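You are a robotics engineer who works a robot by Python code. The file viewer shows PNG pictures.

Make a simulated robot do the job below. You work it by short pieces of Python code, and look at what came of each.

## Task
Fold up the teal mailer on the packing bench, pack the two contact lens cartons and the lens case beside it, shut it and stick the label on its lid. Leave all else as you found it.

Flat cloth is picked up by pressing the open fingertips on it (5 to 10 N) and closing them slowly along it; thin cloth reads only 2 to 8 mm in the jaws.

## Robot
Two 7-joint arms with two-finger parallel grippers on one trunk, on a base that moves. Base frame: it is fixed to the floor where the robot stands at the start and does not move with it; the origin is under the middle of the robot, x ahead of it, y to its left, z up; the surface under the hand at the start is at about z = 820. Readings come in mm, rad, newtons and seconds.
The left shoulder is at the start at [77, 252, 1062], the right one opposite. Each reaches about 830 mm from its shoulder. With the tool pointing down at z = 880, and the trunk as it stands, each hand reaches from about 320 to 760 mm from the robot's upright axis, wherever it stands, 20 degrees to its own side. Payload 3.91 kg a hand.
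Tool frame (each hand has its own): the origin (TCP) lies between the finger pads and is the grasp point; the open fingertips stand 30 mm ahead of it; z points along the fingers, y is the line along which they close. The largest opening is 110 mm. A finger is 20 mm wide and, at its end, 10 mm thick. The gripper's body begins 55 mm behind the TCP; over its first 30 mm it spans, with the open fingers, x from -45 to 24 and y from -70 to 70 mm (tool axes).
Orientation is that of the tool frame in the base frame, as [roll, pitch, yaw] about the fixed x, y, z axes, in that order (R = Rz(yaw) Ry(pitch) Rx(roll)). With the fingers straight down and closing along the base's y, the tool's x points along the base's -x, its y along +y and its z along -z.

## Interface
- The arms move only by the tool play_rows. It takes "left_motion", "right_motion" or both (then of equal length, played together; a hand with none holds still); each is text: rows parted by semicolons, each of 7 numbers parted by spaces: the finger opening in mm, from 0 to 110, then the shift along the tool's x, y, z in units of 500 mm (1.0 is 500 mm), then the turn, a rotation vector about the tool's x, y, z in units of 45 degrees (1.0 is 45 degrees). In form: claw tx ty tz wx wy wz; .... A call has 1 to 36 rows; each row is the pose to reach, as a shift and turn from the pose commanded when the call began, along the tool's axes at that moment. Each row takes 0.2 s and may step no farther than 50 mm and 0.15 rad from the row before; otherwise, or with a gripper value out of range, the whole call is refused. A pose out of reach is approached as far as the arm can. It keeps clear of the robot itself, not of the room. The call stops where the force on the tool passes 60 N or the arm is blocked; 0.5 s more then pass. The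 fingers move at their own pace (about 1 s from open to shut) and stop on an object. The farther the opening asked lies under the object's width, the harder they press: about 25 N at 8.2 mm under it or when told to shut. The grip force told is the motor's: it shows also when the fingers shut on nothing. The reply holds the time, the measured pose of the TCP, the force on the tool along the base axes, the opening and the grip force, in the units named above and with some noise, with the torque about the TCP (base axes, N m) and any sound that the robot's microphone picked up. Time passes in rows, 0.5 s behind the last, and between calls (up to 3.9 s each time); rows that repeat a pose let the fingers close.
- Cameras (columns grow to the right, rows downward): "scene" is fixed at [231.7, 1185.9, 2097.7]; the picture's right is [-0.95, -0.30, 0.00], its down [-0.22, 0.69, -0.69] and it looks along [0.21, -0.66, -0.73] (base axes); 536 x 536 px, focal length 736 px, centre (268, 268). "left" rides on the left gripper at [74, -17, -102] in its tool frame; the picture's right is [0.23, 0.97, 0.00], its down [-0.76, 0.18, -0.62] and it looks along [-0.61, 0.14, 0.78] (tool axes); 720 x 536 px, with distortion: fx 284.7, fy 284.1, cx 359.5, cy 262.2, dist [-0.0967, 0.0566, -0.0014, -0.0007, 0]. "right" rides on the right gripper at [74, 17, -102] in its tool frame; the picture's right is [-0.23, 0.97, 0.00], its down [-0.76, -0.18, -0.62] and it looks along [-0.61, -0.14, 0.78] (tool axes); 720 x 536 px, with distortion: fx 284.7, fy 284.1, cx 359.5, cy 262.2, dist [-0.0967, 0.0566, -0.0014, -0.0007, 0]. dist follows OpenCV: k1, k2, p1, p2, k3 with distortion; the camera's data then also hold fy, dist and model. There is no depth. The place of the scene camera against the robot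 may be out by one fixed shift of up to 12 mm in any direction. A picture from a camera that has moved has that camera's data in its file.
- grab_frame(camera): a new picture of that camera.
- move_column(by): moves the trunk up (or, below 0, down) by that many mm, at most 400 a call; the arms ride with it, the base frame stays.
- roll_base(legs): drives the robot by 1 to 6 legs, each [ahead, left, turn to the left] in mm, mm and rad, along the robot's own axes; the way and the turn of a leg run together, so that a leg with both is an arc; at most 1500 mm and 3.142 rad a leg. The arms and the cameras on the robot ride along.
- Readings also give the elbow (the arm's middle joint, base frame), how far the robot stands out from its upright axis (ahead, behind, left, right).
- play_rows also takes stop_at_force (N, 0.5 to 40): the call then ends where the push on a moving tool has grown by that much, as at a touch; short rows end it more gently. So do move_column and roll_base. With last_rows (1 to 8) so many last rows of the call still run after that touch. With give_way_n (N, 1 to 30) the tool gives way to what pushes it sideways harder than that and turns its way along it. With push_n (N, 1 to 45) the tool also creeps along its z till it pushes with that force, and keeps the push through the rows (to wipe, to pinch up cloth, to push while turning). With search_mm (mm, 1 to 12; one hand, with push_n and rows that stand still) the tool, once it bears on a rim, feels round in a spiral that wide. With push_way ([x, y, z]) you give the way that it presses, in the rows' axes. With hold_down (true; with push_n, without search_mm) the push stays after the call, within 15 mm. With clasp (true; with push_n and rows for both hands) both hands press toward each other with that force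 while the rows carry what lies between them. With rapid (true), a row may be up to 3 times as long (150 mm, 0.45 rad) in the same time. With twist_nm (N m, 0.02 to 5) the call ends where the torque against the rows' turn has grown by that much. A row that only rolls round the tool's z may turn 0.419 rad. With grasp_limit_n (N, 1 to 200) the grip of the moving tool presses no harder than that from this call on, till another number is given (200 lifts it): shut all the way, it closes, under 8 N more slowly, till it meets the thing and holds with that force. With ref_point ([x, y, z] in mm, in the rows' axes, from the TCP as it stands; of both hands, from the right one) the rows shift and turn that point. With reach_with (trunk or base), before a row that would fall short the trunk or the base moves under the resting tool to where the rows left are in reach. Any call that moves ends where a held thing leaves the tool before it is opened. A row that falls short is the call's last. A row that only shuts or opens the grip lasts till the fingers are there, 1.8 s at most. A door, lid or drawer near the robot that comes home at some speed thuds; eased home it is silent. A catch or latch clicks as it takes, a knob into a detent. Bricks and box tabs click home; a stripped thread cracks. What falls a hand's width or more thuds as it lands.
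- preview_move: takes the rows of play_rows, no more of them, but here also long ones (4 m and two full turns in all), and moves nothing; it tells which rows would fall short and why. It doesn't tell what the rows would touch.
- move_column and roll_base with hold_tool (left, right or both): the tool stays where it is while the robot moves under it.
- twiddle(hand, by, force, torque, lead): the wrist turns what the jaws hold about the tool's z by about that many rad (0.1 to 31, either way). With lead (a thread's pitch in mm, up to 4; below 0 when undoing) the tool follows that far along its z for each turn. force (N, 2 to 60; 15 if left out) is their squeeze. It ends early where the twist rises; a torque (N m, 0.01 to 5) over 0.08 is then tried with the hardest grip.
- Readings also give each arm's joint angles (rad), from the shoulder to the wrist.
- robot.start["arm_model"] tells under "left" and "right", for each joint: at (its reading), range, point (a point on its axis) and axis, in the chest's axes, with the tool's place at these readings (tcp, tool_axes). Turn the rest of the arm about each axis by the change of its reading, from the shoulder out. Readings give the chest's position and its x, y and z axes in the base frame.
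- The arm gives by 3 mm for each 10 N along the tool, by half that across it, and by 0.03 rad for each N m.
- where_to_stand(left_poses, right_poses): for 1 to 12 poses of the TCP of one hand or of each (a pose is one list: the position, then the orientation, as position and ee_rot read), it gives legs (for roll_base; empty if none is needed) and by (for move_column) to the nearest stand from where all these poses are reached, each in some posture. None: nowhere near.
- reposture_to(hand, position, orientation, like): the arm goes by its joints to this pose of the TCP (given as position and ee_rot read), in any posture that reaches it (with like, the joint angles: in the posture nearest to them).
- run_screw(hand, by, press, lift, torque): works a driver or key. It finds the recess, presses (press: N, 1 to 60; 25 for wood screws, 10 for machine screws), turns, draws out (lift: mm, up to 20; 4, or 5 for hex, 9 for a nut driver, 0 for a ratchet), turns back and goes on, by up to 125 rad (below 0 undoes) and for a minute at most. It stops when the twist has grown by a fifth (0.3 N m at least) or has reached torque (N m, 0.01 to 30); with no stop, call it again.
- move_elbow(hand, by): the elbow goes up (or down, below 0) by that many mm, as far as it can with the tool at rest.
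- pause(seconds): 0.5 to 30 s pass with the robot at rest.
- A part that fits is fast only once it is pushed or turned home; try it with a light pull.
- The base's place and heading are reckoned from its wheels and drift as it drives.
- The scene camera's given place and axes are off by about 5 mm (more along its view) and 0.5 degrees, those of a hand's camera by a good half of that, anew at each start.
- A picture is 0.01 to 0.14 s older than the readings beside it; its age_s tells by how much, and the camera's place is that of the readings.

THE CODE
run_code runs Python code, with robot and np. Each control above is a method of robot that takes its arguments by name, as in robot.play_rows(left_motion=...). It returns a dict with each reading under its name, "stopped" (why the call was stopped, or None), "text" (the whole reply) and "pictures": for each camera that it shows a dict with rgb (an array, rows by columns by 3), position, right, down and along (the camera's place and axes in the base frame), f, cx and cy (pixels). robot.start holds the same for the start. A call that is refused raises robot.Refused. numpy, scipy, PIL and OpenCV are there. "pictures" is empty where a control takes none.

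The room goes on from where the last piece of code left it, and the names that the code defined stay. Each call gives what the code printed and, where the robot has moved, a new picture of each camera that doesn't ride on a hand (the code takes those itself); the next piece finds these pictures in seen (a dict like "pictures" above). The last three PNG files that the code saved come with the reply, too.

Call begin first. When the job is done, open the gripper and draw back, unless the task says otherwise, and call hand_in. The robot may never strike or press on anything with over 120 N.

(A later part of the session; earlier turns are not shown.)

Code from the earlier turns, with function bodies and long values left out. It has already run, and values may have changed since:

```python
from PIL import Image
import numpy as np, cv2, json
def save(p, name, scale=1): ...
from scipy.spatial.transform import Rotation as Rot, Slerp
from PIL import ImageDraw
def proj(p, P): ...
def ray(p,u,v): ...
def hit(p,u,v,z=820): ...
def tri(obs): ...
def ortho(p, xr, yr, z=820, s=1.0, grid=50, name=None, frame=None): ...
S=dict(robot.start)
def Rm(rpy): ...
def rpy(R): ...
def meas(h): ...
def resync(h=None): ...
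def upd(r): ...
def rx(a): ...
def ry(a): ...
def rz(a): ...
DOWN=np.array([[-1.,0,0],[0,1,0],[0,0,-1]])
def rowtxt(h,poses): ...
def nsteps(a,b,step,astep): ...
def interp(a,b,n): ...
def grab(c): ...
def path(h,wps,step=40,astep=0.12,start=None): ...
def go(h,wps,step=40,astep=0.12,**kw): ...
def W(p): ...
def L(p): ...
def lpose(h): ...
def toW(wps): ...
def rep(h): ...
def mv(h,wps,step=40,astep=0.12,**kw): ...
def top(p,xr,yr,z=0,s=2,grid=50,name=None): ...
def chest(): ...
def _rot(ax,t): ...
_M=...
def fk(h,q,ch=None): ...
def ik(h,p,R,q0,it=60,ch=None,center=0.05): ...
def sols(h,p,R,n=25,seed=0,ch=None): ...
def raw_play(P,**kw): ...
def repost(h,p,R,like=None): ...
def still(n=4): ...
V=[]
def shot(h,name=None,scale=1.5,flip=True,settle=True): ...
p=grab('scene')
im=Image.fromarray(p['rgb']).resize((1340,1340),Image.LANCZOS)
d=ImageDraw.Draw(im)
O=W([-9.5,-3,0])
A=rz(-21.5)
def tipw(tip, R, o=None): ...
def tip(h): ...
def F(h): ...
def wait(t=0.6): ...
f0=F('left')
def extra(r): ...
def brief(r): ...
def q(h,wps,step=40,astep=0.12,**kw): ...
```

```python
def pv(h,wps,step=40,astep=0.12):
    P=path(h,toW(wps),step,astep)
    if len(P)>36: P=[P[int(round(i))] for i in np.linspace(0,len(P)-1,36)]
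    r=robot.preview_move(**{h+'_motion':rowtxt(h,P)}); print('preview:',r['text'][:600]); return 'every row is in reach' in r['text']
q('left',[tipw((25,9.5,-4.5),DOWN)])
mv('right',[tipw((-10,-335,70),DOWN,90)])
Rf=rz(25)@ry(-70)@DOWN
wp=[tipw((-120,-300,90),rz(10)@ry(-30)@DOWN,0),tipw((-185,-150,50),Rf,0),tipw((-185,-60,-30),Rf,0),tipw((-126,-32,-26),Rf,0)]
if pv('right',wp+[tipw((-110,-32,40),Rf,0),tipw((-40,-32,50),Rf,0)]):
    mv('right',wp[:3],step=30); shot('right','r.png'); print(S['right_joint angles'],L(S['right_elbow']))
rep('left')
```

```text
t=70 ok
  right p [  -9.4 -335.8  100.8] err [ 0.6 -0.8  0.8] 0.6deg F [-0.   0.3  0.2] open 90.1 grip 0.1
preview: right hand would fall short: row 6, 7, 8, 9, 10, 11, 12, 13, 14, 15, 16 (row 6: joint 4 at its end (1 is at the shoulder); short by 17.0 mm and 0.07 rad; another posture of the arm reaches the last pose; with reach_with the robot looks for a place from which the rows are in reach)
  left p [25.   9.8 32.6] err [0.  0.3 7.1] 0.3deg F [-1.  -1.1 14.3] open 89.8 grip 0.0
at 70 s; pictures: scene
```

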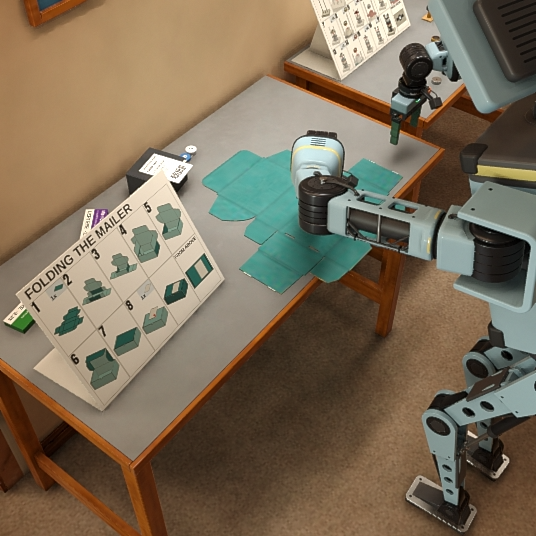

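```python
def chk(h,wps,q0=None,start=None,verbose=True):
    P=path(h,toW(wps),30,0.15,start=start); qq=np.array(S[h+'_joint angles'] if q0 is None else q0); worst=(9,0,0); rg=_M[h][5]; emax=0
    for i,(p,R,o) in enumerate(P):
        qq,e,a,m=ik(h,p,R,qq,it=14,center=0.02)
        mm=np.minimum(qq-rg[:,0],rg[:,1]-qq)
        if m<worst[0]: worst=(round(m,2),int(mm.argmin())+1,i)
        emax=max(emax,e,a*3)
    if verbose: print('rows',len(P),'maxerr %.1f'%emax,'margin,joint,row',worst,'q',qq,'elbow',L(fk(h,qq)[2][3]))
    return emax,worst,qq
for yaw,pit in [(25,-60),(40,-60),(50,-65),(30,-50)]:
    Rf=rz(yaw)@ry(pit)@DOWN
    wp=[tipw((-120,-200,40),rz(yaw/2)@ry(-30)@DOWN,0),tipw((-175,-70,10),Rf,0),tipw((-165,-50,-30),Rf,0),tipw((-126,-32,-26),Rf,0),tipw((-110,-32,40),Rf,0),tipw((-40,-32,50),Rf,0)]
    print(yaw,pit); chk('right',wp); pv('right',wp)
```

```text
25 -60
rows 22 maxerr 0.0 margin,joint,row (np.float64(0.09), 4, 8) q [ 0.9   0.41 -1.19  2.06 -0.16 -1.18  0.97] elbow [-299.51 -403.11  102.31]
preview: every row is in reach
40 -60
rows 22 maxerr 0.0 margin,joint,row (np.float64(0.09), 4, 8) q [ 1.06  0.56 -1.29  2.06  0.08 -0.89  0.89] elbow [-274.59 -449.85  145.55]
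preview: every row is in reach
50 -65
rows 22 maxerr 0.0 margin,joint,row (np.float64(0.1), 4, 8) q [ 1.13  0.65 -1.37  2.01  0.12 -0.59  0.86] elbow [-270.17 -474.96  169.21]
preview: every row is in reach
30 -50
rows 22 maxerr 0.0 margin,joint,row (np.float64(0.09), 4, 8) q [ 1.08  0.44 -1.25  2.06  0.17 -1.24  0.92] elbow [-257.47 -411.96  138.93]
preview: every row is in reach
at 70 s; pictures: scene
```

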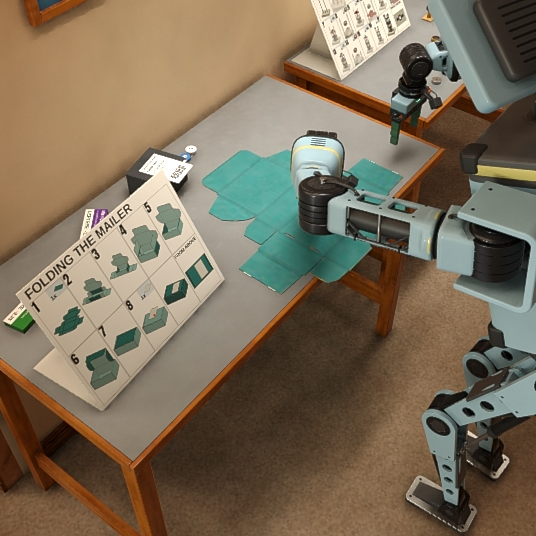

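```python
Rf=rz(25)@ry(-60)@DOWN
mv('right',[tipw((-120,-200,45),rz(12)@ry(-30)@DOWN,0),tipw((-178,-70,20),Rf,0),tipw((-170,-50,-32),Rf,0)],step=30)
mv('right',[tipw((-126,-32,-32),Rf,0)],step=15)
shot('right','r.png'); shot('left','l.png'); print(F('right'))
```

```text
t=73 ok
  right p [-192.   -61.5  -18. ] err [ 1.6 -0.5 -1. ] 0.5deg F [0.2 0.5 0.3] open 0.1 grip 20.1
t=74 ok
  right p [-149.   -44.7  -18.3] err [ 0.5 -1.7 -1.3] 0.3deg F [0.  1.  0.2] open 0.1 grip 19.9
[-0.37  0.39  0.1 ]
at 75 s; pictures: scene, r.png, l.png
```

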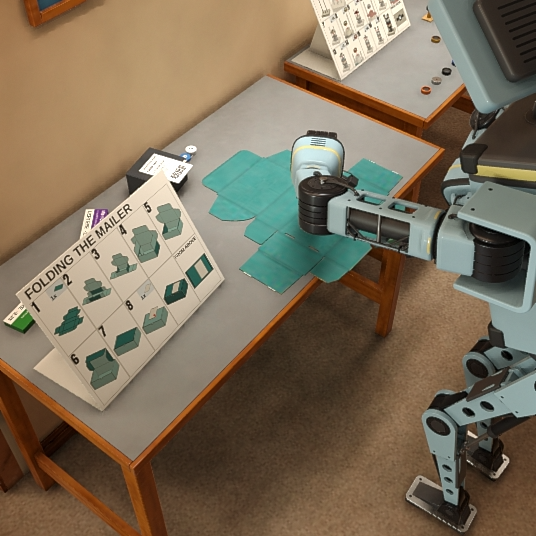

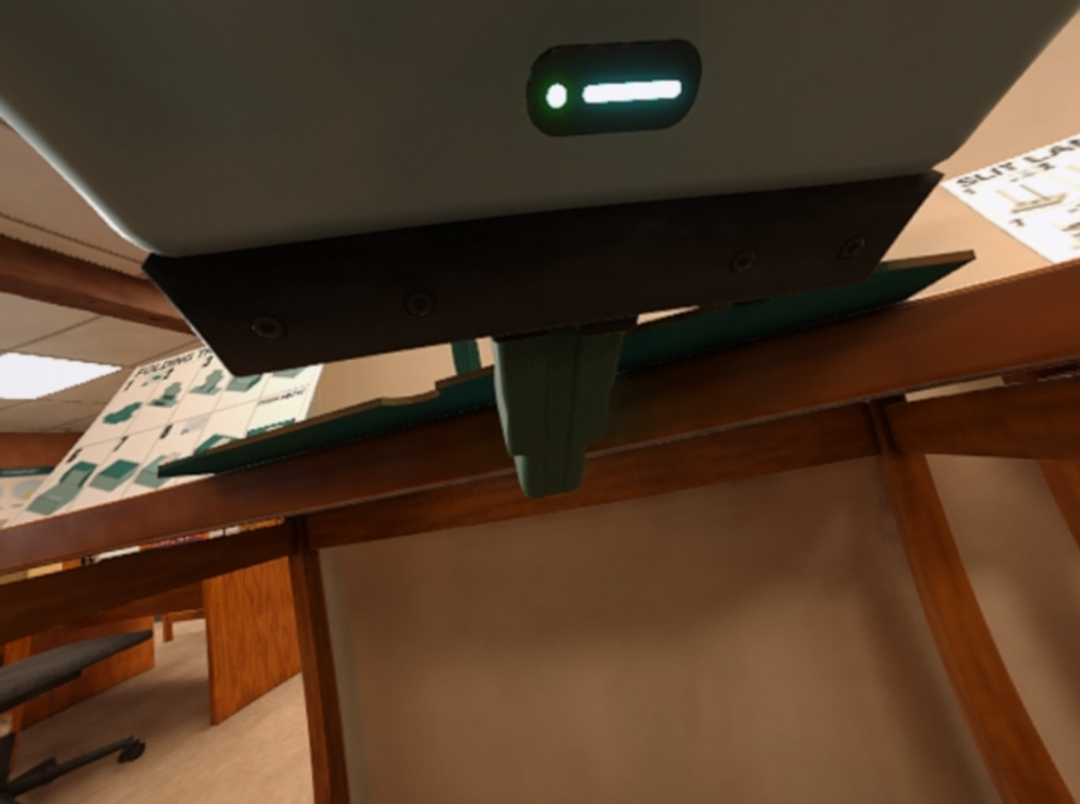

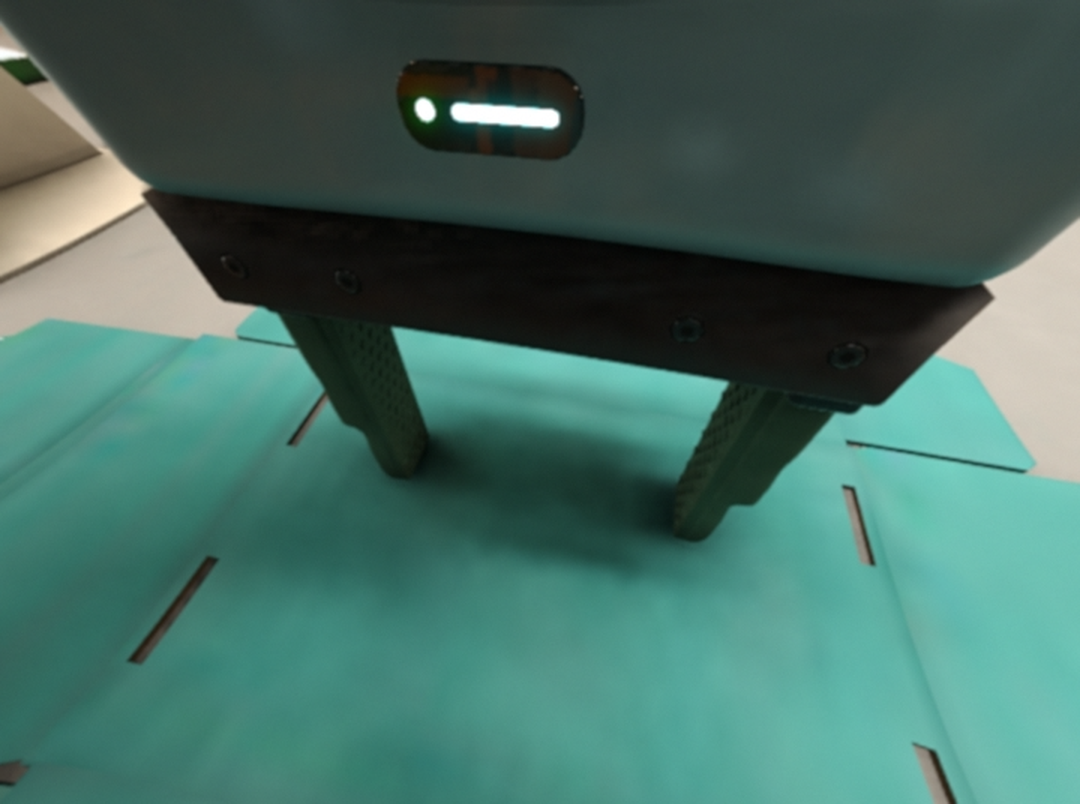

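```python
def arcpt(H,u0,n0,th,r,R,half=(10,10),off=1.3):
    t=np.radians(th); u=np.cos(t)*np.array(u0)+np.sin(t)*np.array(n0); n=-np.sin(t)*np.array(u0)+np.cos(t)*np.array(n0)
    sup=abs(n@R[:,0])*half[0]+abs(n@R[:,1])*half[1]
    return np.array(H,float)+r*u-(sup+off)*n
Hf=(-68.5,-32,1.3)
def fw(th,r=52): return tipw(arcpt(Hf,(-1,0,0),(0,0,1),th,r,Rf),Rf,0)
q('right',[tipw((-126,-32,-15),Rf)],step=8); wait(1); print(F('right'))
for th in (15,30,45,60,75,90):
    q('right',[fw(th-7.5,56),fw(th,56)],step=8); wait(1); print(th,tip('right'),F('right'),F('left'))
p90=shot('right')
q('right',[fw(70,56),fw(50,56),fw(35,60)],step=8); wait(1); print(F('right'))
p90b=shot('right','r.png'); shot('left','l.png');
```

```text
[-0.64 -1.11 -1.4 ]
15 [-124.4   -32.9     1.45] [-0.09  0.5  -2.9 ] [-2.25 -1.1  14.7 ]
30 [-122.9   -32.57   15.97] [ 0.05 -0.41 -4.5 ] [-1.34 -0.42 15.  ]
45 [-117.55  -33.3    30.12] [-2.43  0.44 -4.9 ] [-0.93 -0.91 16.4 ]
60 [-107.19  -32.87   40.92] [-1.51  1.66 -5.1 ] [ 0.41 -3.49 17.4 ]
75 [-94.66 -33.31  50.52] [-3.55  0.   -5.4 ] [ 0.38 -2.32 17.5 ]
90 [-78.38 -32.45  56.02] [-3.86  1.06 -3.2 ] [ 0.69 -2.31 13.2 ]
[-0.26  0.65 -0.5 ]
at 94 s; pictures: scene, r.png, l.png
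```

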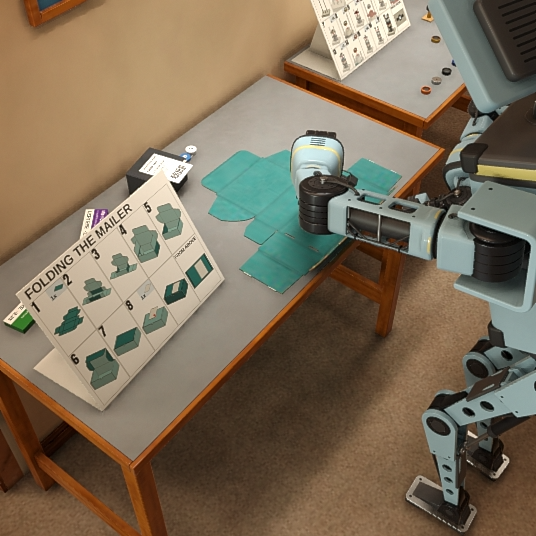

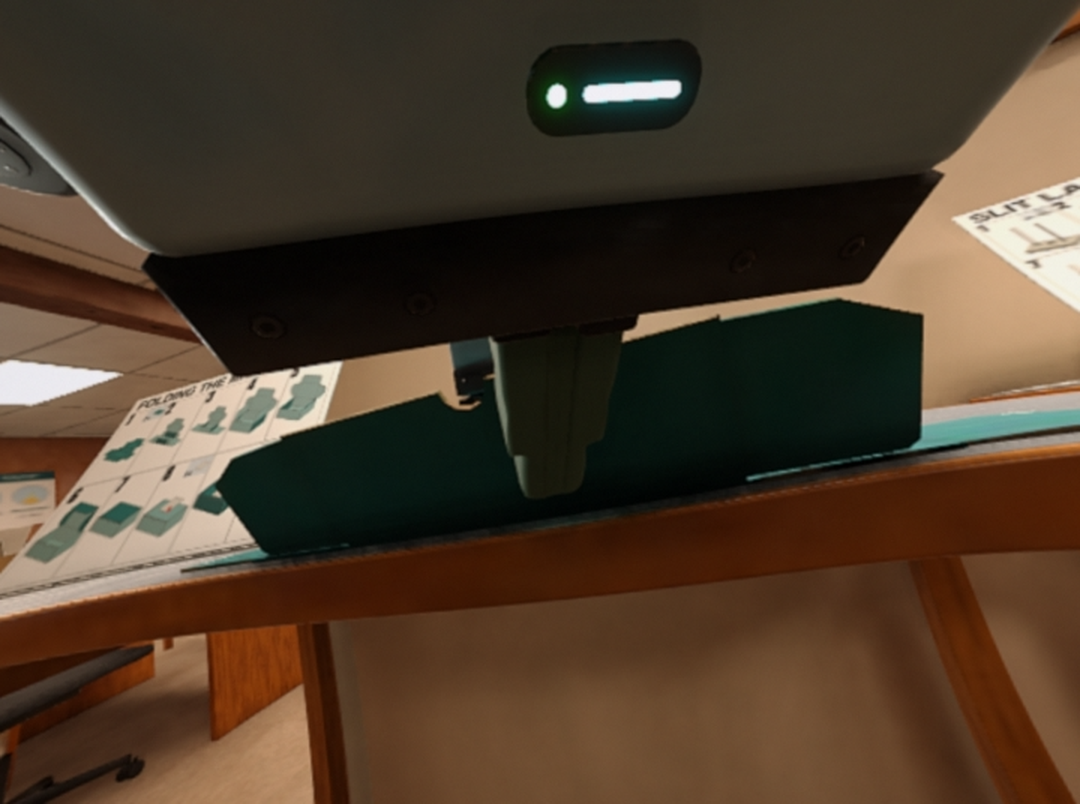

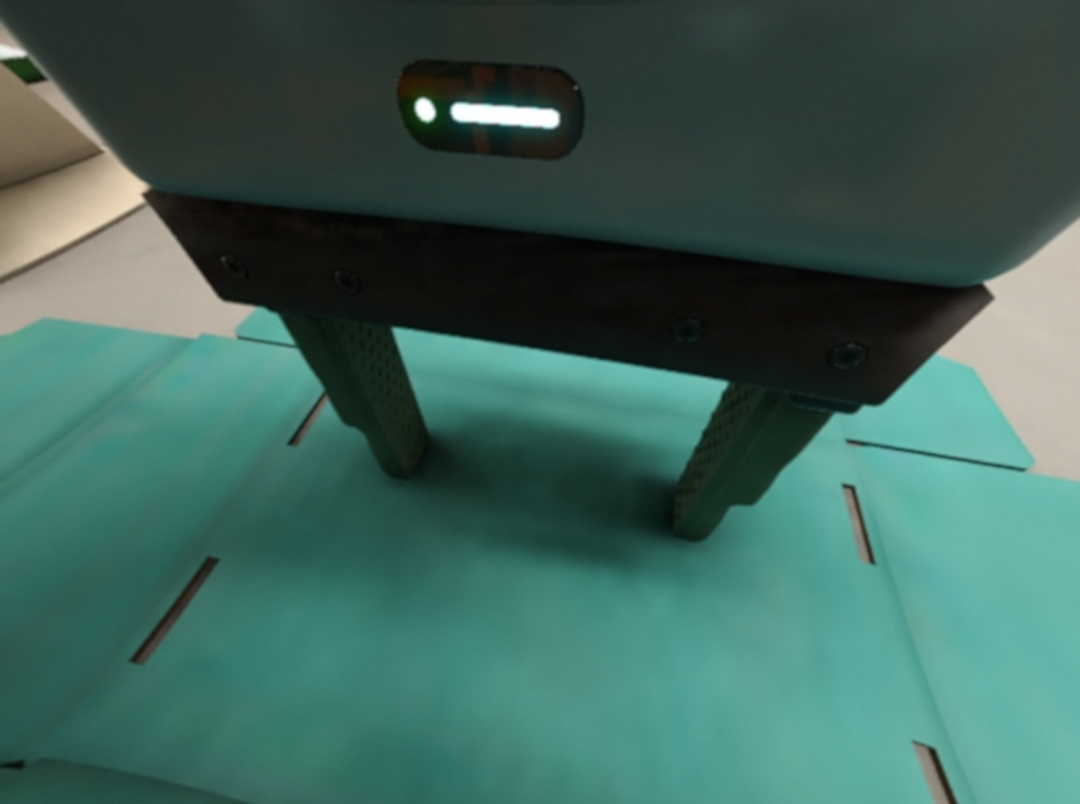

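```python
def hinge(p,ax,deg):
    R=Rot.from_rotvec(np.array(ax,float)*np.radians(deg)).as_matrix(); T=np.eye(4); T[:3,:3]=R; p=np.array(p,float); T[:3,3]=p-R@p; return T
G=dict(bx=68.5,by=108.3,ey=106,fh=143.5,bh=146.5,lf=278.5,te=347.5,lw=97.5,s1=185,s2=191,se=264)
ANG=dict(F=0,B=0,lid=0,tuck=0,FL=0,FR=0,BL=0,BR=0,L=0,R=0,L1=0,L2=0,R1=0,R2=0,DL=0,DR=0)
def model(a=None,box=(0,0,0)):
    a={**ANG,**(a or {})}; g=G; z=1.3; out={}
    T0=np.eye(4); T0[:3,:3]=rz(box[2]); T0[:2,3]=box[:2]
    def put(n,T,pts): 
        P=np.array([[x,y,z,1] for x,y in pts]); out[n]=(P@T.T)[:,:3]
    bx,by,ey=g['bx'],g['by'],g['ey']
    put('base',T0,[(-bx,-by),(-bx,by),(bx,by),(bx,-by)])
    TF=T0@hinge((-bx,0,z),(0,1,0),a['F']); TB=T0@hinge((bx,0,z),(0,-1,0),a['B'])
    put('F',TF,[(-bx,-ey),(-g['fh'],-ey),(-g['fh'],-10),(-g['fh']+10,0),(-g['fh'],10),(-g['fh'],ey),(-bx,ey)])
    put('B',TB,[(bx,-ey),(g['bh'],-ey),(g['bh'],ey),(bx,ey)])
    TL=TB@hinge((g['bh'],0,z),(0,-1,0),a['lid']); lw=g['lw']
    put('lid',TL,[(g['bh'],-lw),(g['lf'],-lw),(g['lf'],lw),(g['bh'],lw)])
    TT=TL@hinge((g['lf'],0,z),(0,-1,0),a['tuck'])
    put('tuck',TT,[(g['lf'],-92.5),(g['te']-20,-92.5),(g['te']-6,-87),(g['te'],-72),(g['te'],72),(g['te']-6,87),(g['te']-20,92.5),(g['lf'],92.5)])
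    for s,n in((1,'L'),(-1,'R')):
        ax=(s,0,0)
        put('F'+n,TF@hinge((0,s*ey,z),ax,a['F'+n]),[(-72,s*ey),(-72,s*167),(-76,s*171),(-126,s*171),(-140,s*148),(-141,s*ey)])
        put('B'+n,TB@hinge((0,s*ey,z),ax,a['B'+n]),[(72,s*ey),(72,s*167),(76,s*171),(126,s*171),(140,s*148),(141,s*ey)])
        put('D'+n,TL@hinge((0,s*lw,z),ax,a['D'+n]),[(148,s*lw),(153,s*118),(172,s*142),(205,s*163),(250,s*163),(272,s*lw)])
        T1=T0@hinge((0,s*by,z),ax,a[n]); put(n,T1,[(-71,s*by),(-71,s*g['s1']),(71,s*g['s1']),(71,s*by)])
        T2=T1@hinge((0,s*g['s1'],z),ax,a[n+'1']); T3=T2@hinge((0,s*g['s2'],z),ax,a[n+'2'])
        se=g['se']
        put(n+'2',T3,[(-66.5,s*g['s2']),(-64,s*se),(-48,s*se),(-47,s*(se+3)),(-26,s*(se+3)),(-25,s*se),(25,s*se),(26,s*(se+3)),(47,s*(se+3)),(48,s*se),(64,s*se),(66.5,s*g['s2'])])
        for k in(1,-1): put('slot%s%d'%(n,k),T0,[(k*22,s*100),(k*22,s*104.5),(k*51,s*104.5),(k*51,s*100)])
    return out
def over(p,a=None,box=(0,0,0),name=None,scale=2,only=None,crop=None,col=(255,0,0),gain=1.0):
    arr=p['rgb']; hand='dist' in p
    if gain!=1: arr=(255*(arr/255.)**(1/gain)).astype(np.uint8)
    if hand: arr=arr[::-1,::-1]
    H,Wd=arr.shape[:2]
    im=Image.fromarray(np.ascontiguousarray(arr)).resize((int(Wd*scale),int(H*scale)),Image.BICUBIC); d=ImageDraw.Draw(im)
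    al=a if isinstance(a,list) else [a]; cols=[col,(255,255,0),(0,0,255),(255,0,255)]
    for a,c in zip(al,cols):
      for n,P in model(a,box).items():
        if only and n not in only: continue
        for i in range(len(P)):
            seg=np.linspace(P[i],P[(i+1)%len(P)],10)@A.T+O
            dd=seg-p['position']; zz=dd@p['along']; ok=zz/np.linalg.norm(dd,axis=1)>0.45
            uv=proj(p,seg)
            if hand: uv=np.array([Wd-1,H-1])-uv
            uv=(uv+0.5)*scale
            for j in range(9):
                if ok[j] and ok[j+1]: d.line([tuple(uv[j]),tuple(uv[j+1])],fill=c)
    if crop: im=im.crop([int(c*scale) for c in crop])
    if name: im.save(name)
    return im
over(V[0],name='a.png',crop=(0,230,720,536))
over(p90,[dict(F=90),dict(F=80)],name='b.png',only=['F','FL','FR','base'],crop=(0,150,720,450),gain=1.6)
over(p90b,[dict(F=70),dict(F=60)],name='c.png',only=['F','FL','FR','base'],crop=(0,150,720,450),gain=1.6);
```

```text
at 94 s; pictures: a.png, b.png, c.png
```

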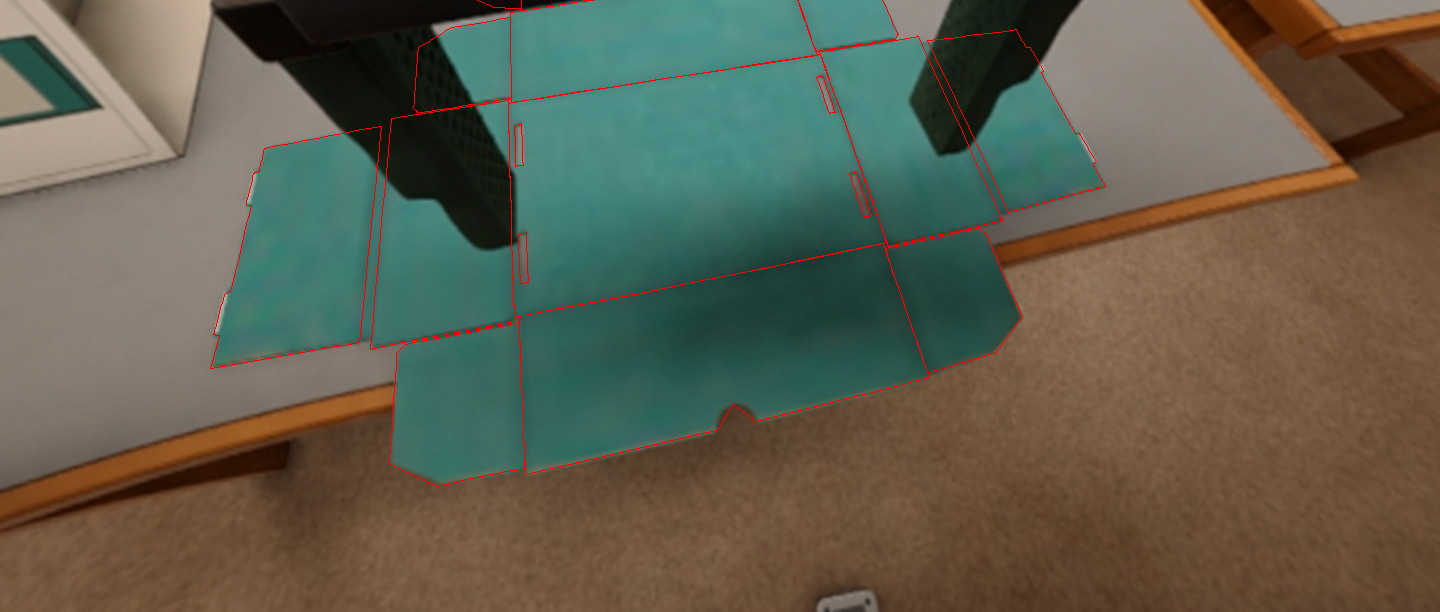

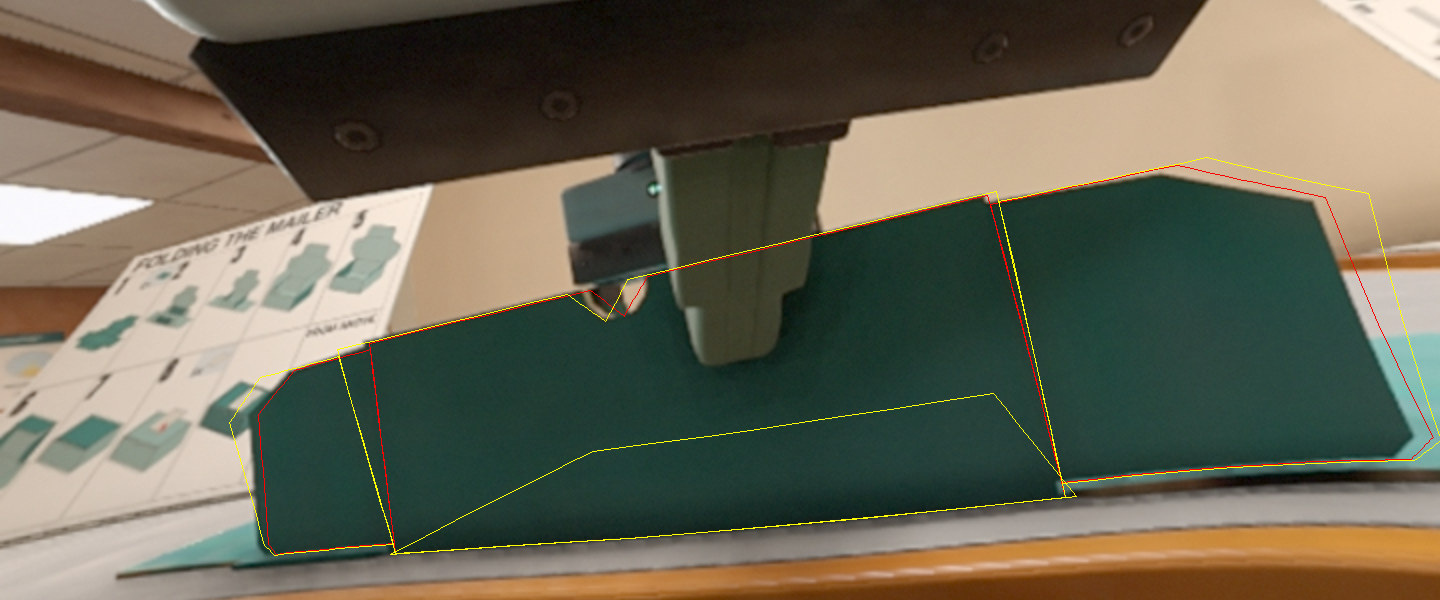

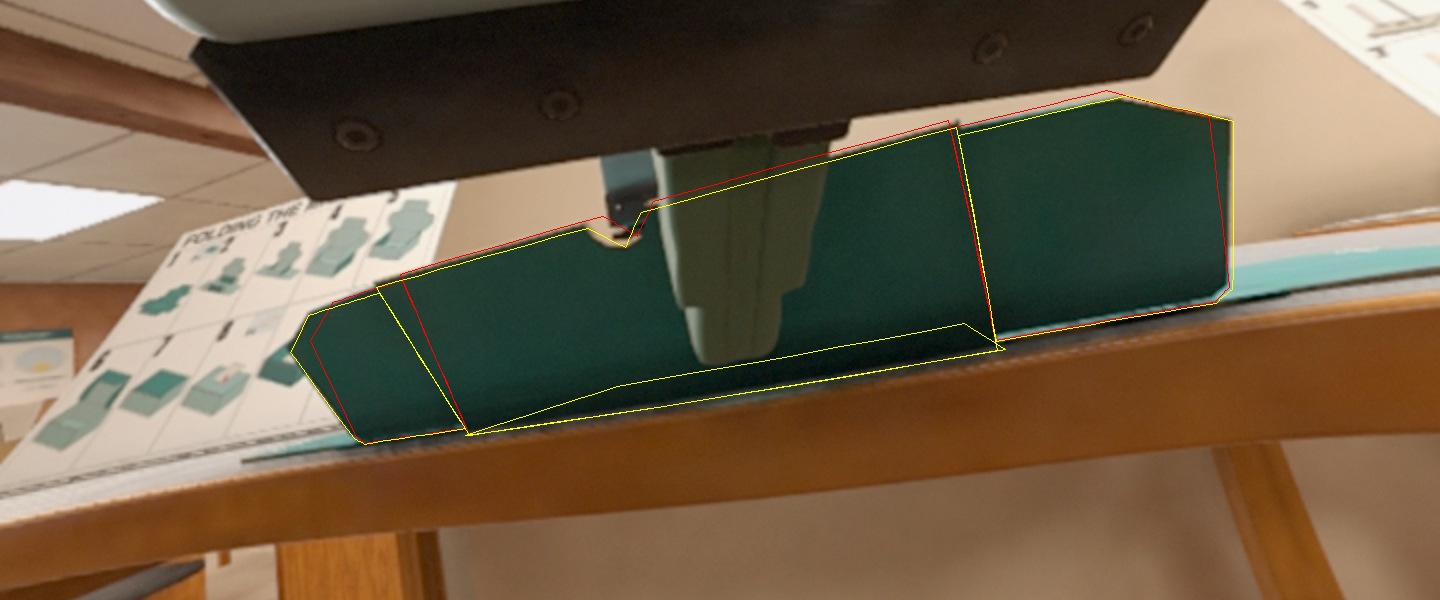

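```python
q('right',[fw(t,56) for t in range(50,121,7)],step=8); wait(2); print(tip('right'),F('right'),F('left'))
pa=shot('right')
q('right',[fw(t,56) for t in range(110,59,-10)],step=8); wait(1); print(F('right'))
pb=shot('right')
over(pa,[dict(F=120),dict(F=110)],name='b.png',only=['F','FL','FR'],crop=(0,150,720,450),gain=1.6)
over(pb,[dict(F=90),dict(F=80)],name='c.png',only=['F','FL','FR'],crop=(0,150,720,450),gain=1.6);
```

```text
[-46.14 -33.45  50.52] [-4.73  0.28 -2.6 ] [ 3.01 -0.54 13.3 ]
[-0.5  -0.09  0.4 ]
at 104 s; pictures: scene, b.png, c.png
```

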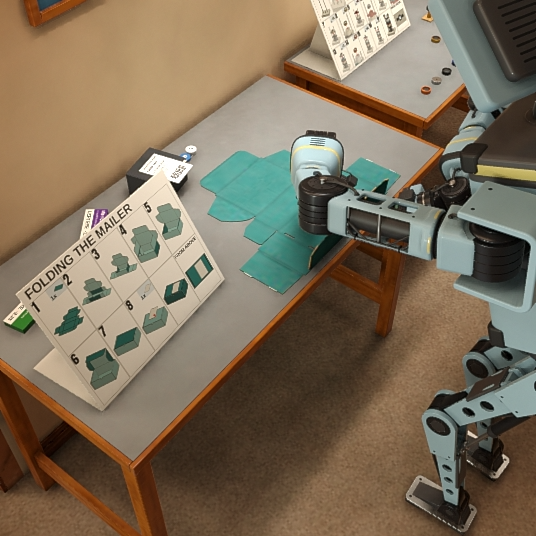

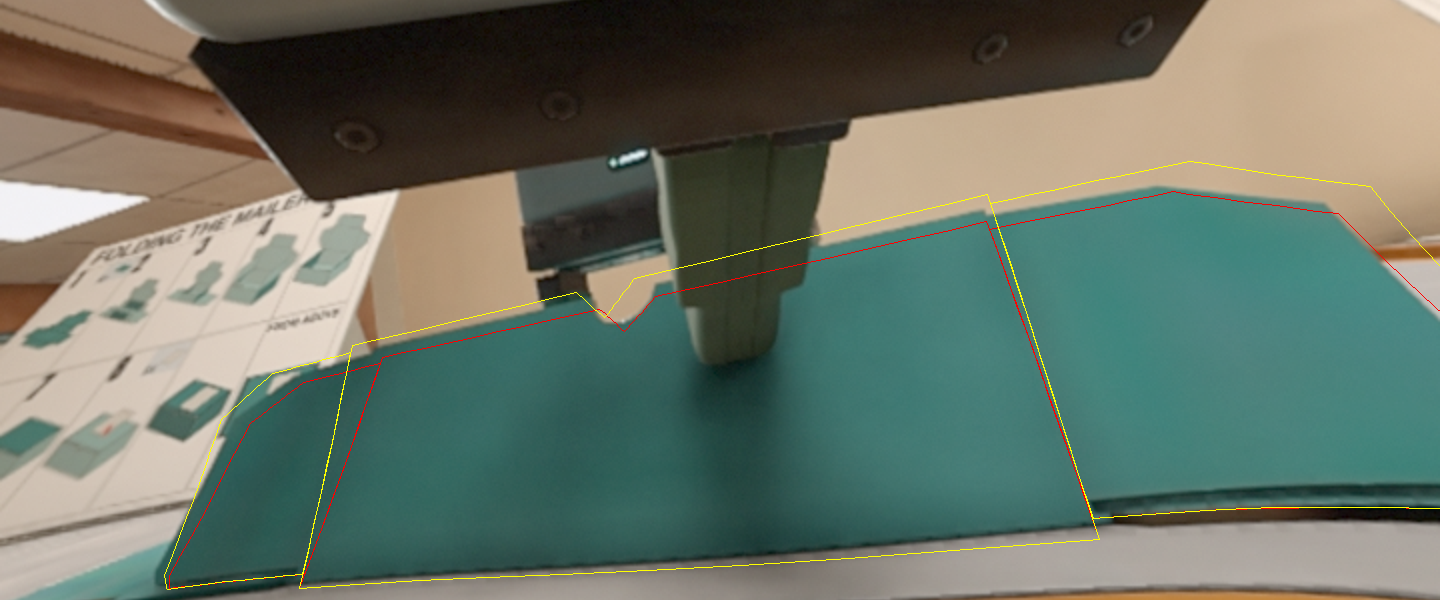

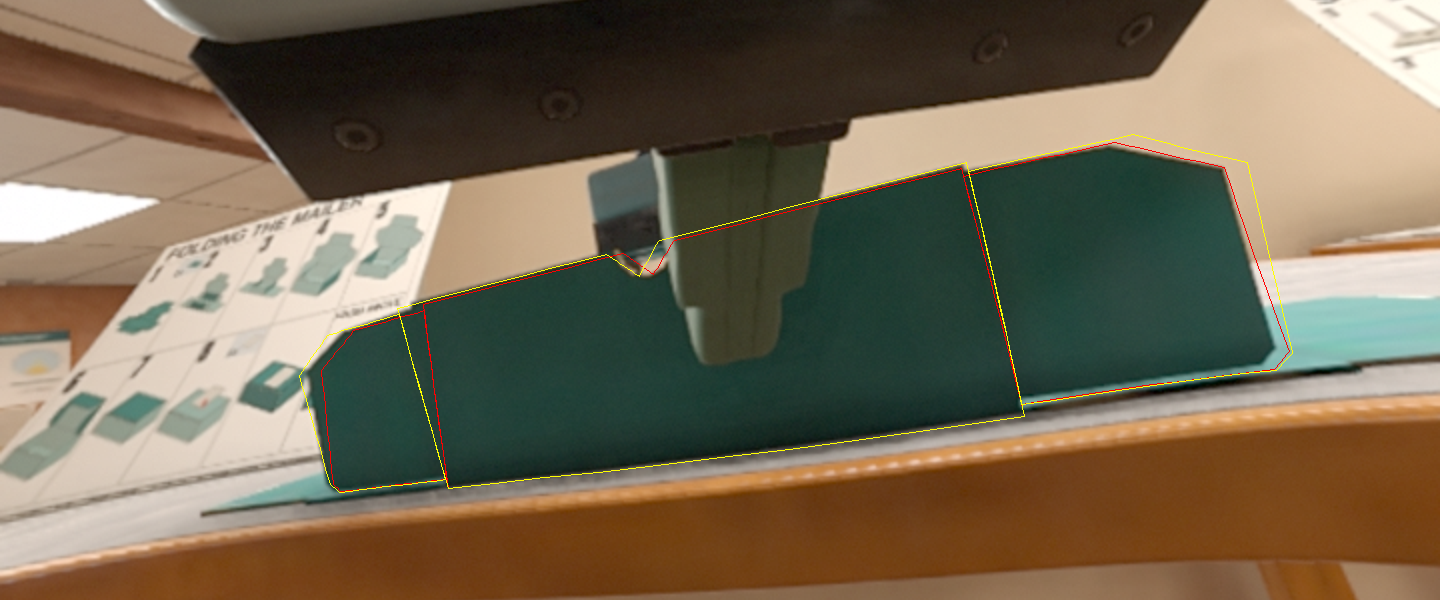

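```python
q('right',[fw(t,56) for t in range(70,129,7)]+[fw(128,56)],step=8); wait(2); print(tip('right'),F('right'),F('left'))
q('right',[fw(t,56) for t in range(120,59,-10)],step=8); wait(1)
pb=shot('right')
over(pb,[dict(F=90),dict(F=80)],name='c.png',only=['F','FL','FR'],crop=(0,150,720,450),gain=1.6);
mv('right',[tipw((-120,-120,110),rz(20)@ry(-40)@DOWN,0),tipw((-30,-300,170),DOWN,110)])
mv('left',[tipw((25,10,110),DOWN,110),tipw((-30,170,170),DOWN,110)])
print(L([S['robot x, y, heading'][0],S['robot x, y, heading'][1],820]),S['stands out'])
```

```text
[-39.97 -31.85  48.44] [-5.11 -0.4  -0.6 ] [ 2.61 -1.44 13.5 ]
t=116 ok
  right p [ -27.4 -299.6  198.8] err [ 2.6  0.4 -1.2] 0.3deg F [ 0.4 -0.  -0.5] open 109.8 grip 0.1
t=118 ok
  left p [-28.8 168.2 202.5] err [ 1.2 -1.8  2.5] 0.4deg F [-0.5 -0.7  0.2] open 109.8 grip 0.1
[-520.96  -44.3     0.  ] [546.0, 280.0, 526.0, 558.0]
at 118 s; pictures: scene, c.png
```

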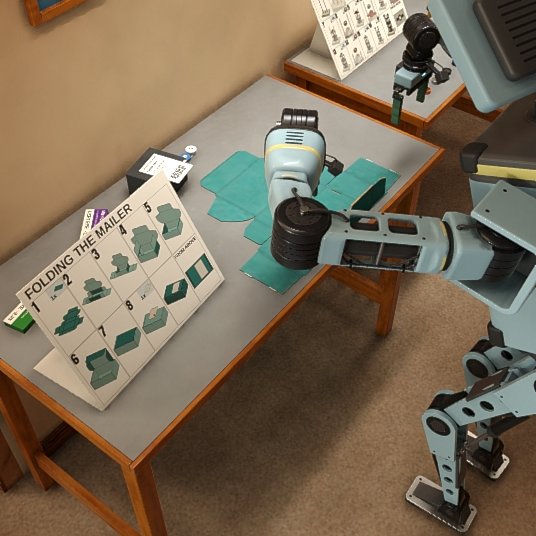

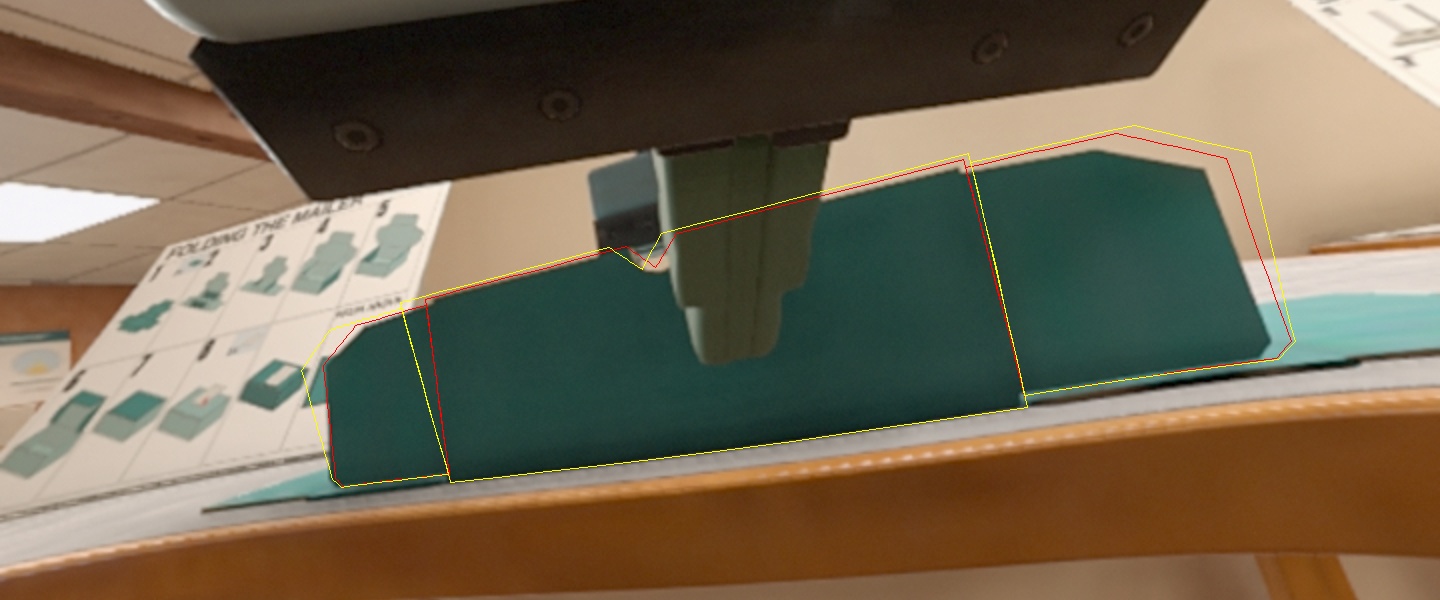

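```python
r=robot.roll_base(legs=[[125,30,0]],hold_tool='both'); upd(r); resync(); print(brief(r)); extra(r); rep('left'); rep('right')
print(L([S['robot x, y, heading'][0],S['robot x, y, heading'][1],820]),S['robot x, y, heading'][2],L(S['chest position']))
mv('left',[tipw((-40,240,170),DOWN,110)])
mv('right',[tipw((20,-20,170),DOWN,110)])
ANG['F']=90
p1=shot('right'); over(p1,name='a.png',crop=(0,200,720,536)); top(p1,(-100,260),(-300,300),z=2.5,s=2.2,name='b.png');
```

```text
t=121 ok
  left p [-31.6 168.7 202. ] err [0. 0. 0.] 0.0deg F [-0.5 -0.3 -0.4] open 109.8 grip 0.0
  right p [ -27.8 -301.1  199. ] err [0. 0. 0.] 0.0deg F [-0.7 -0.3  0.2] open 109.8 grip 0.0
[-397.65  -14.1     0.  ] -0.361 [-369.57  -17.44  375.7 ]
t=122 ok
  left p [-41.8 240.8 200.7] err [-1.8  0.8  0.7] 0.2deg F [ 0.4  0.6 -0.3] open 109.8 grip 0.0
t=125 ok
  right p [ 17.8 -21.7 202.2] err [-2.2 -1.7  2.2] 0.3deg F [-0.1 -0.   0.3] open 109.8 grip 0.1
at 125 s; pictures: scene, a.png, b.png
```

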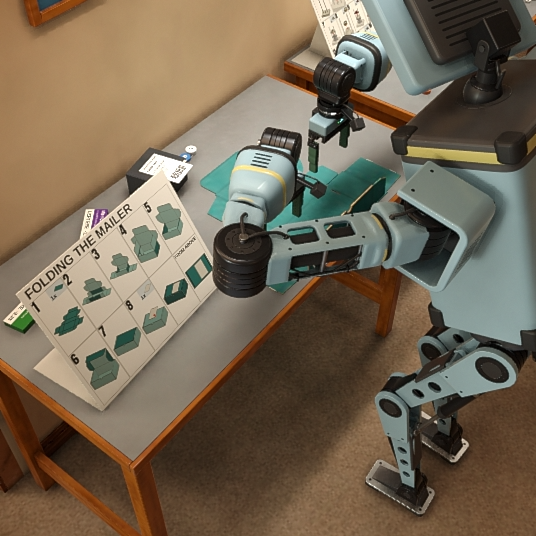

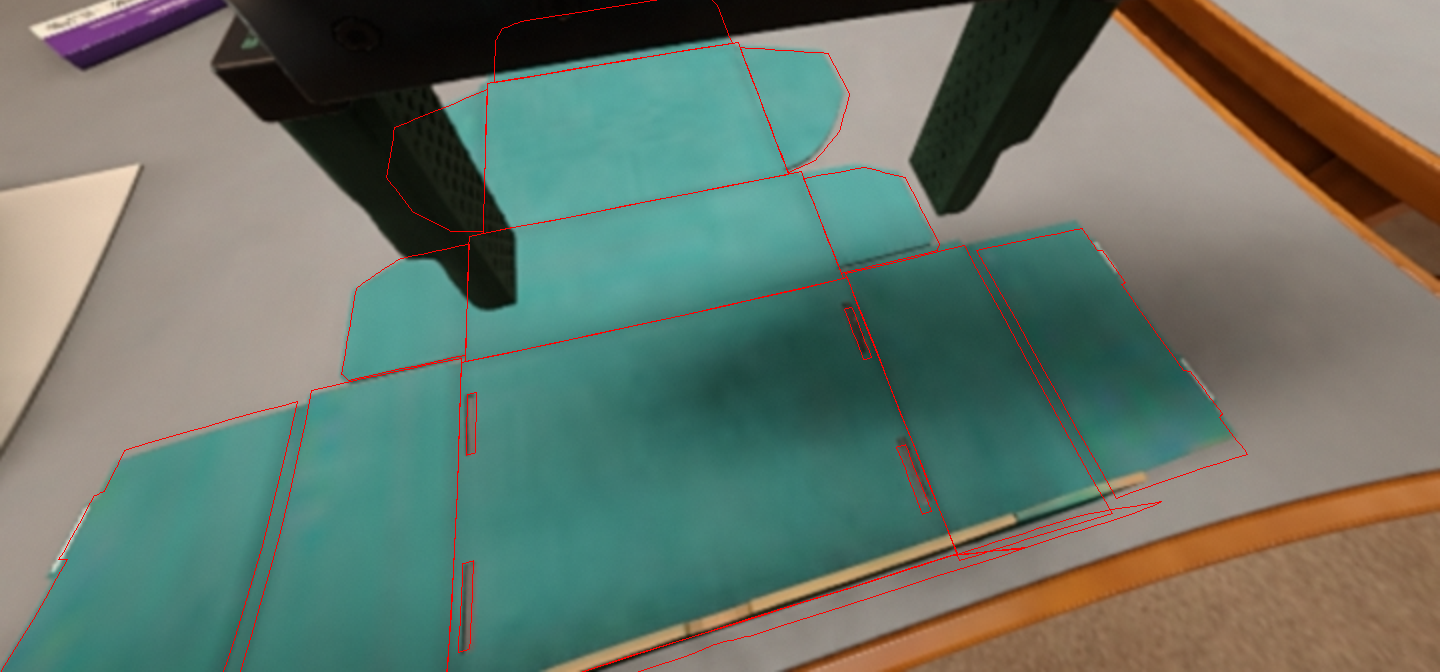

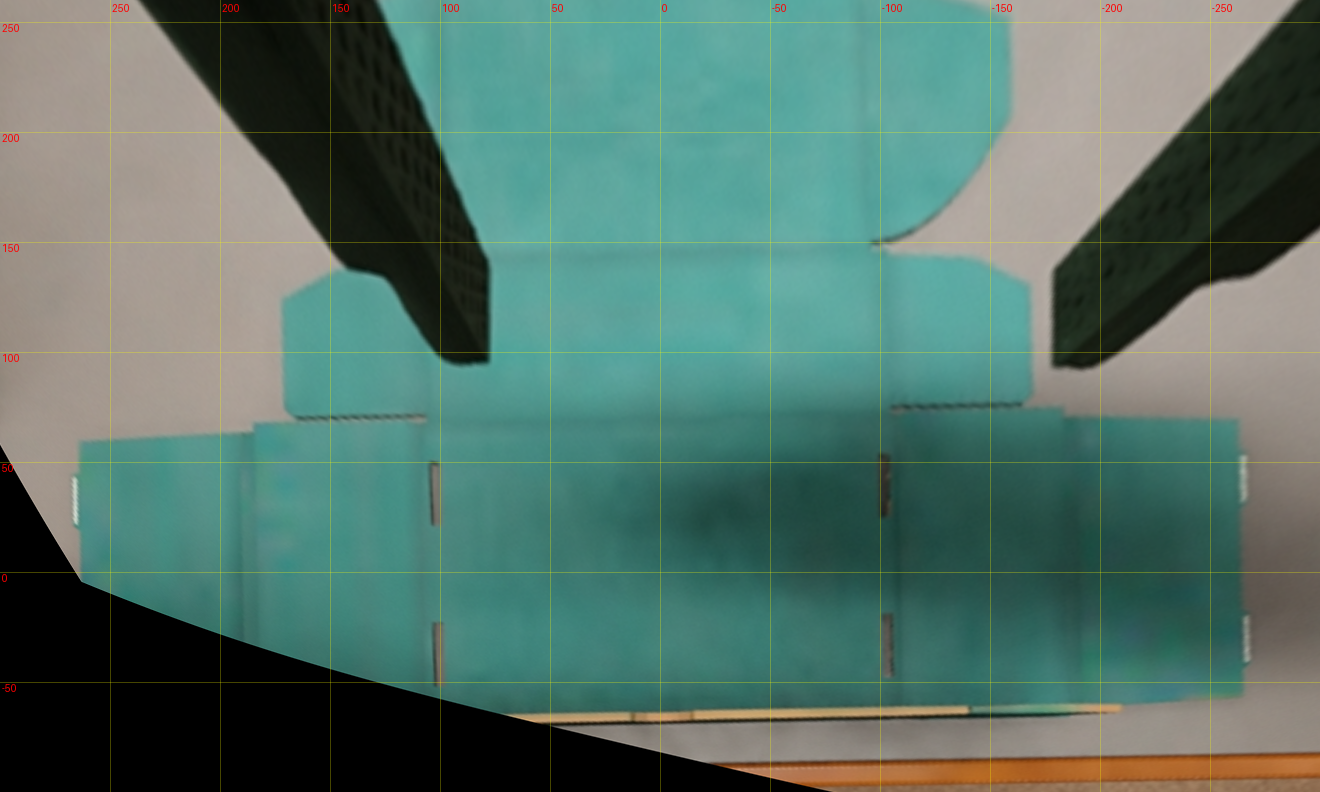

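```python
def reframe(dx,dy,dth):
    global O,A
    O=W([dx,dy,0]); A=A@rz(dth)
reframe(1.5,0,1.05)
def padw(c,R,o,side):   # c: pad's end edge centre of the finger on tool side (+1/-1 of y)
    return tipw(np.asarray(c,float)-side*o/2*R[:,1],R,o)
def pad(h,side):
    p,R=lpose(h); return p+30*R[:,2]+side*S[h+'_opening']/2*R[:,1]
R12=rx(11)@DOWN
wp=[tipw((150,-170,120),DOWN,110),padw((228,-173,15),R12,110,-1)]
chk('right',wp)
if pv('right',wp): mv('right',wp)
mv('left',[tipw((5,15,130),DOWN,90),tipw((5,15,12),DOWN,90)])
mv('left',[tipw((5,15,-4),DOWN,90)],step=4)
p1=shot('right'); over(p1,name='a.png',crop=(0,150,720,536)); print(pad('right',-1))
```

```text
rows 12 maxerr 0.0 margin,joint,row (np.float64(0.41), 6, 0) q [ 1.69  0.25 -1.49  0.88  1.53 -1.32  0.6 ] elbow [ -34.19 -316.65  289.47]
preview: every row is in reach
t=128 ok
  right p [ 225.2 -126.3   55.6] err [-2.8 -1.6  0.7] 0.2deg F [ 0.1 -0.2 -0.5] open 109.8 grip 0.1
t=130 ok
  left p [ 5.4 14.5 42.7] err [ 0.4 -0.5  0.7] 0.1deg F [-0.3  0.5 -0.7] open 89.8 grip 0.0
t=131 ok
  left p [ 3.3 12.7 33. ] err [-1.7 -2.3  7. ] 0.3deg F [-0.7  2.3 15.4] open 89.2 grip 0.1
[ 223.8  -173.58   15.34]
at 132 s; pictures: scene, a.png
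```

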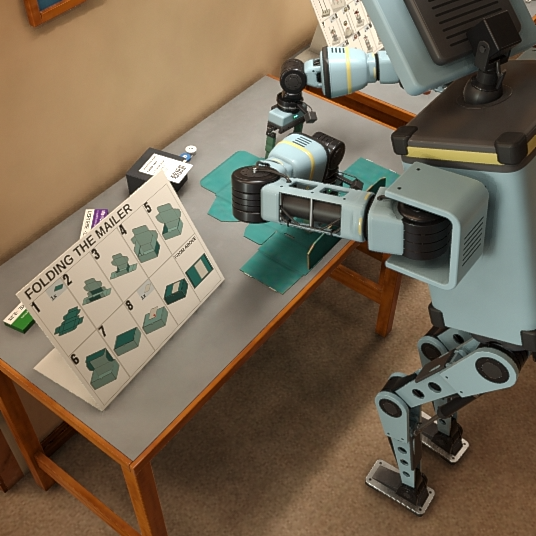

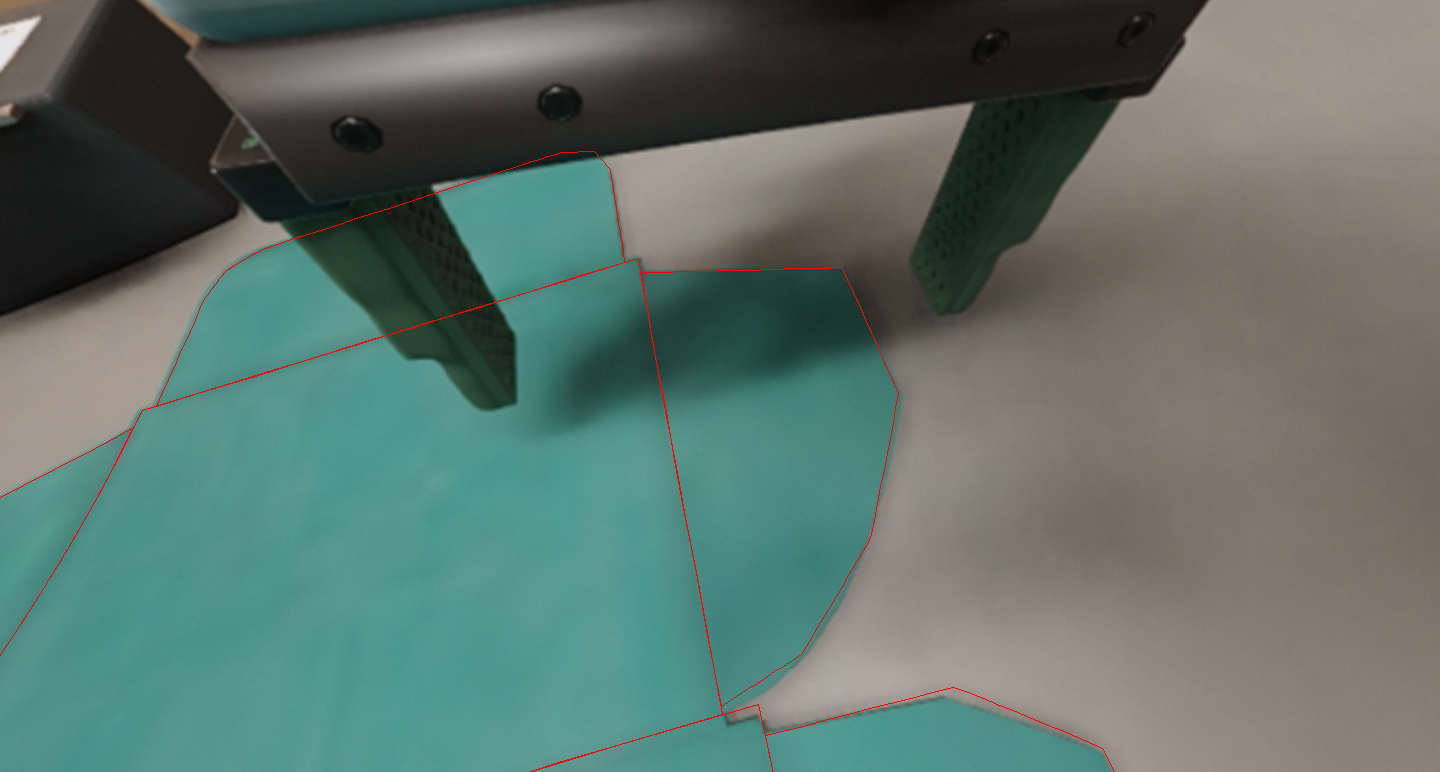

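```python
q('left',[tipw((4,14,-11),DOWN,90)],step=2); wait(); print(F('left'),tip('left'))
for z in [6,3,1.5,0.5,-0.5]:
    q('right',[padw((229,-170,z),R12,110,-1)],step=3); wait(0.8); print(z,pad('right',-1),F('right'))
    if F('right')[2]>1.5: break
```

```text
[-2.46  6.87 29.3 ] [ 3.34 12.71  2.9 ]
6 [ 226.09 -172.65    8.24] [-0.36  0.4   0.7 ]
3 [ 227.83 -171.89    2.64] [-0.32 -0.01 -0.1 ]
1.5 [ 227.71 -171.02    2.13] [ 0.19 -0.78 -0.5 ]
0.5 [ 227.64 -170.8     1.99] [0.94 0.35 3.4 ]
at 140 s; pictures: scene
```

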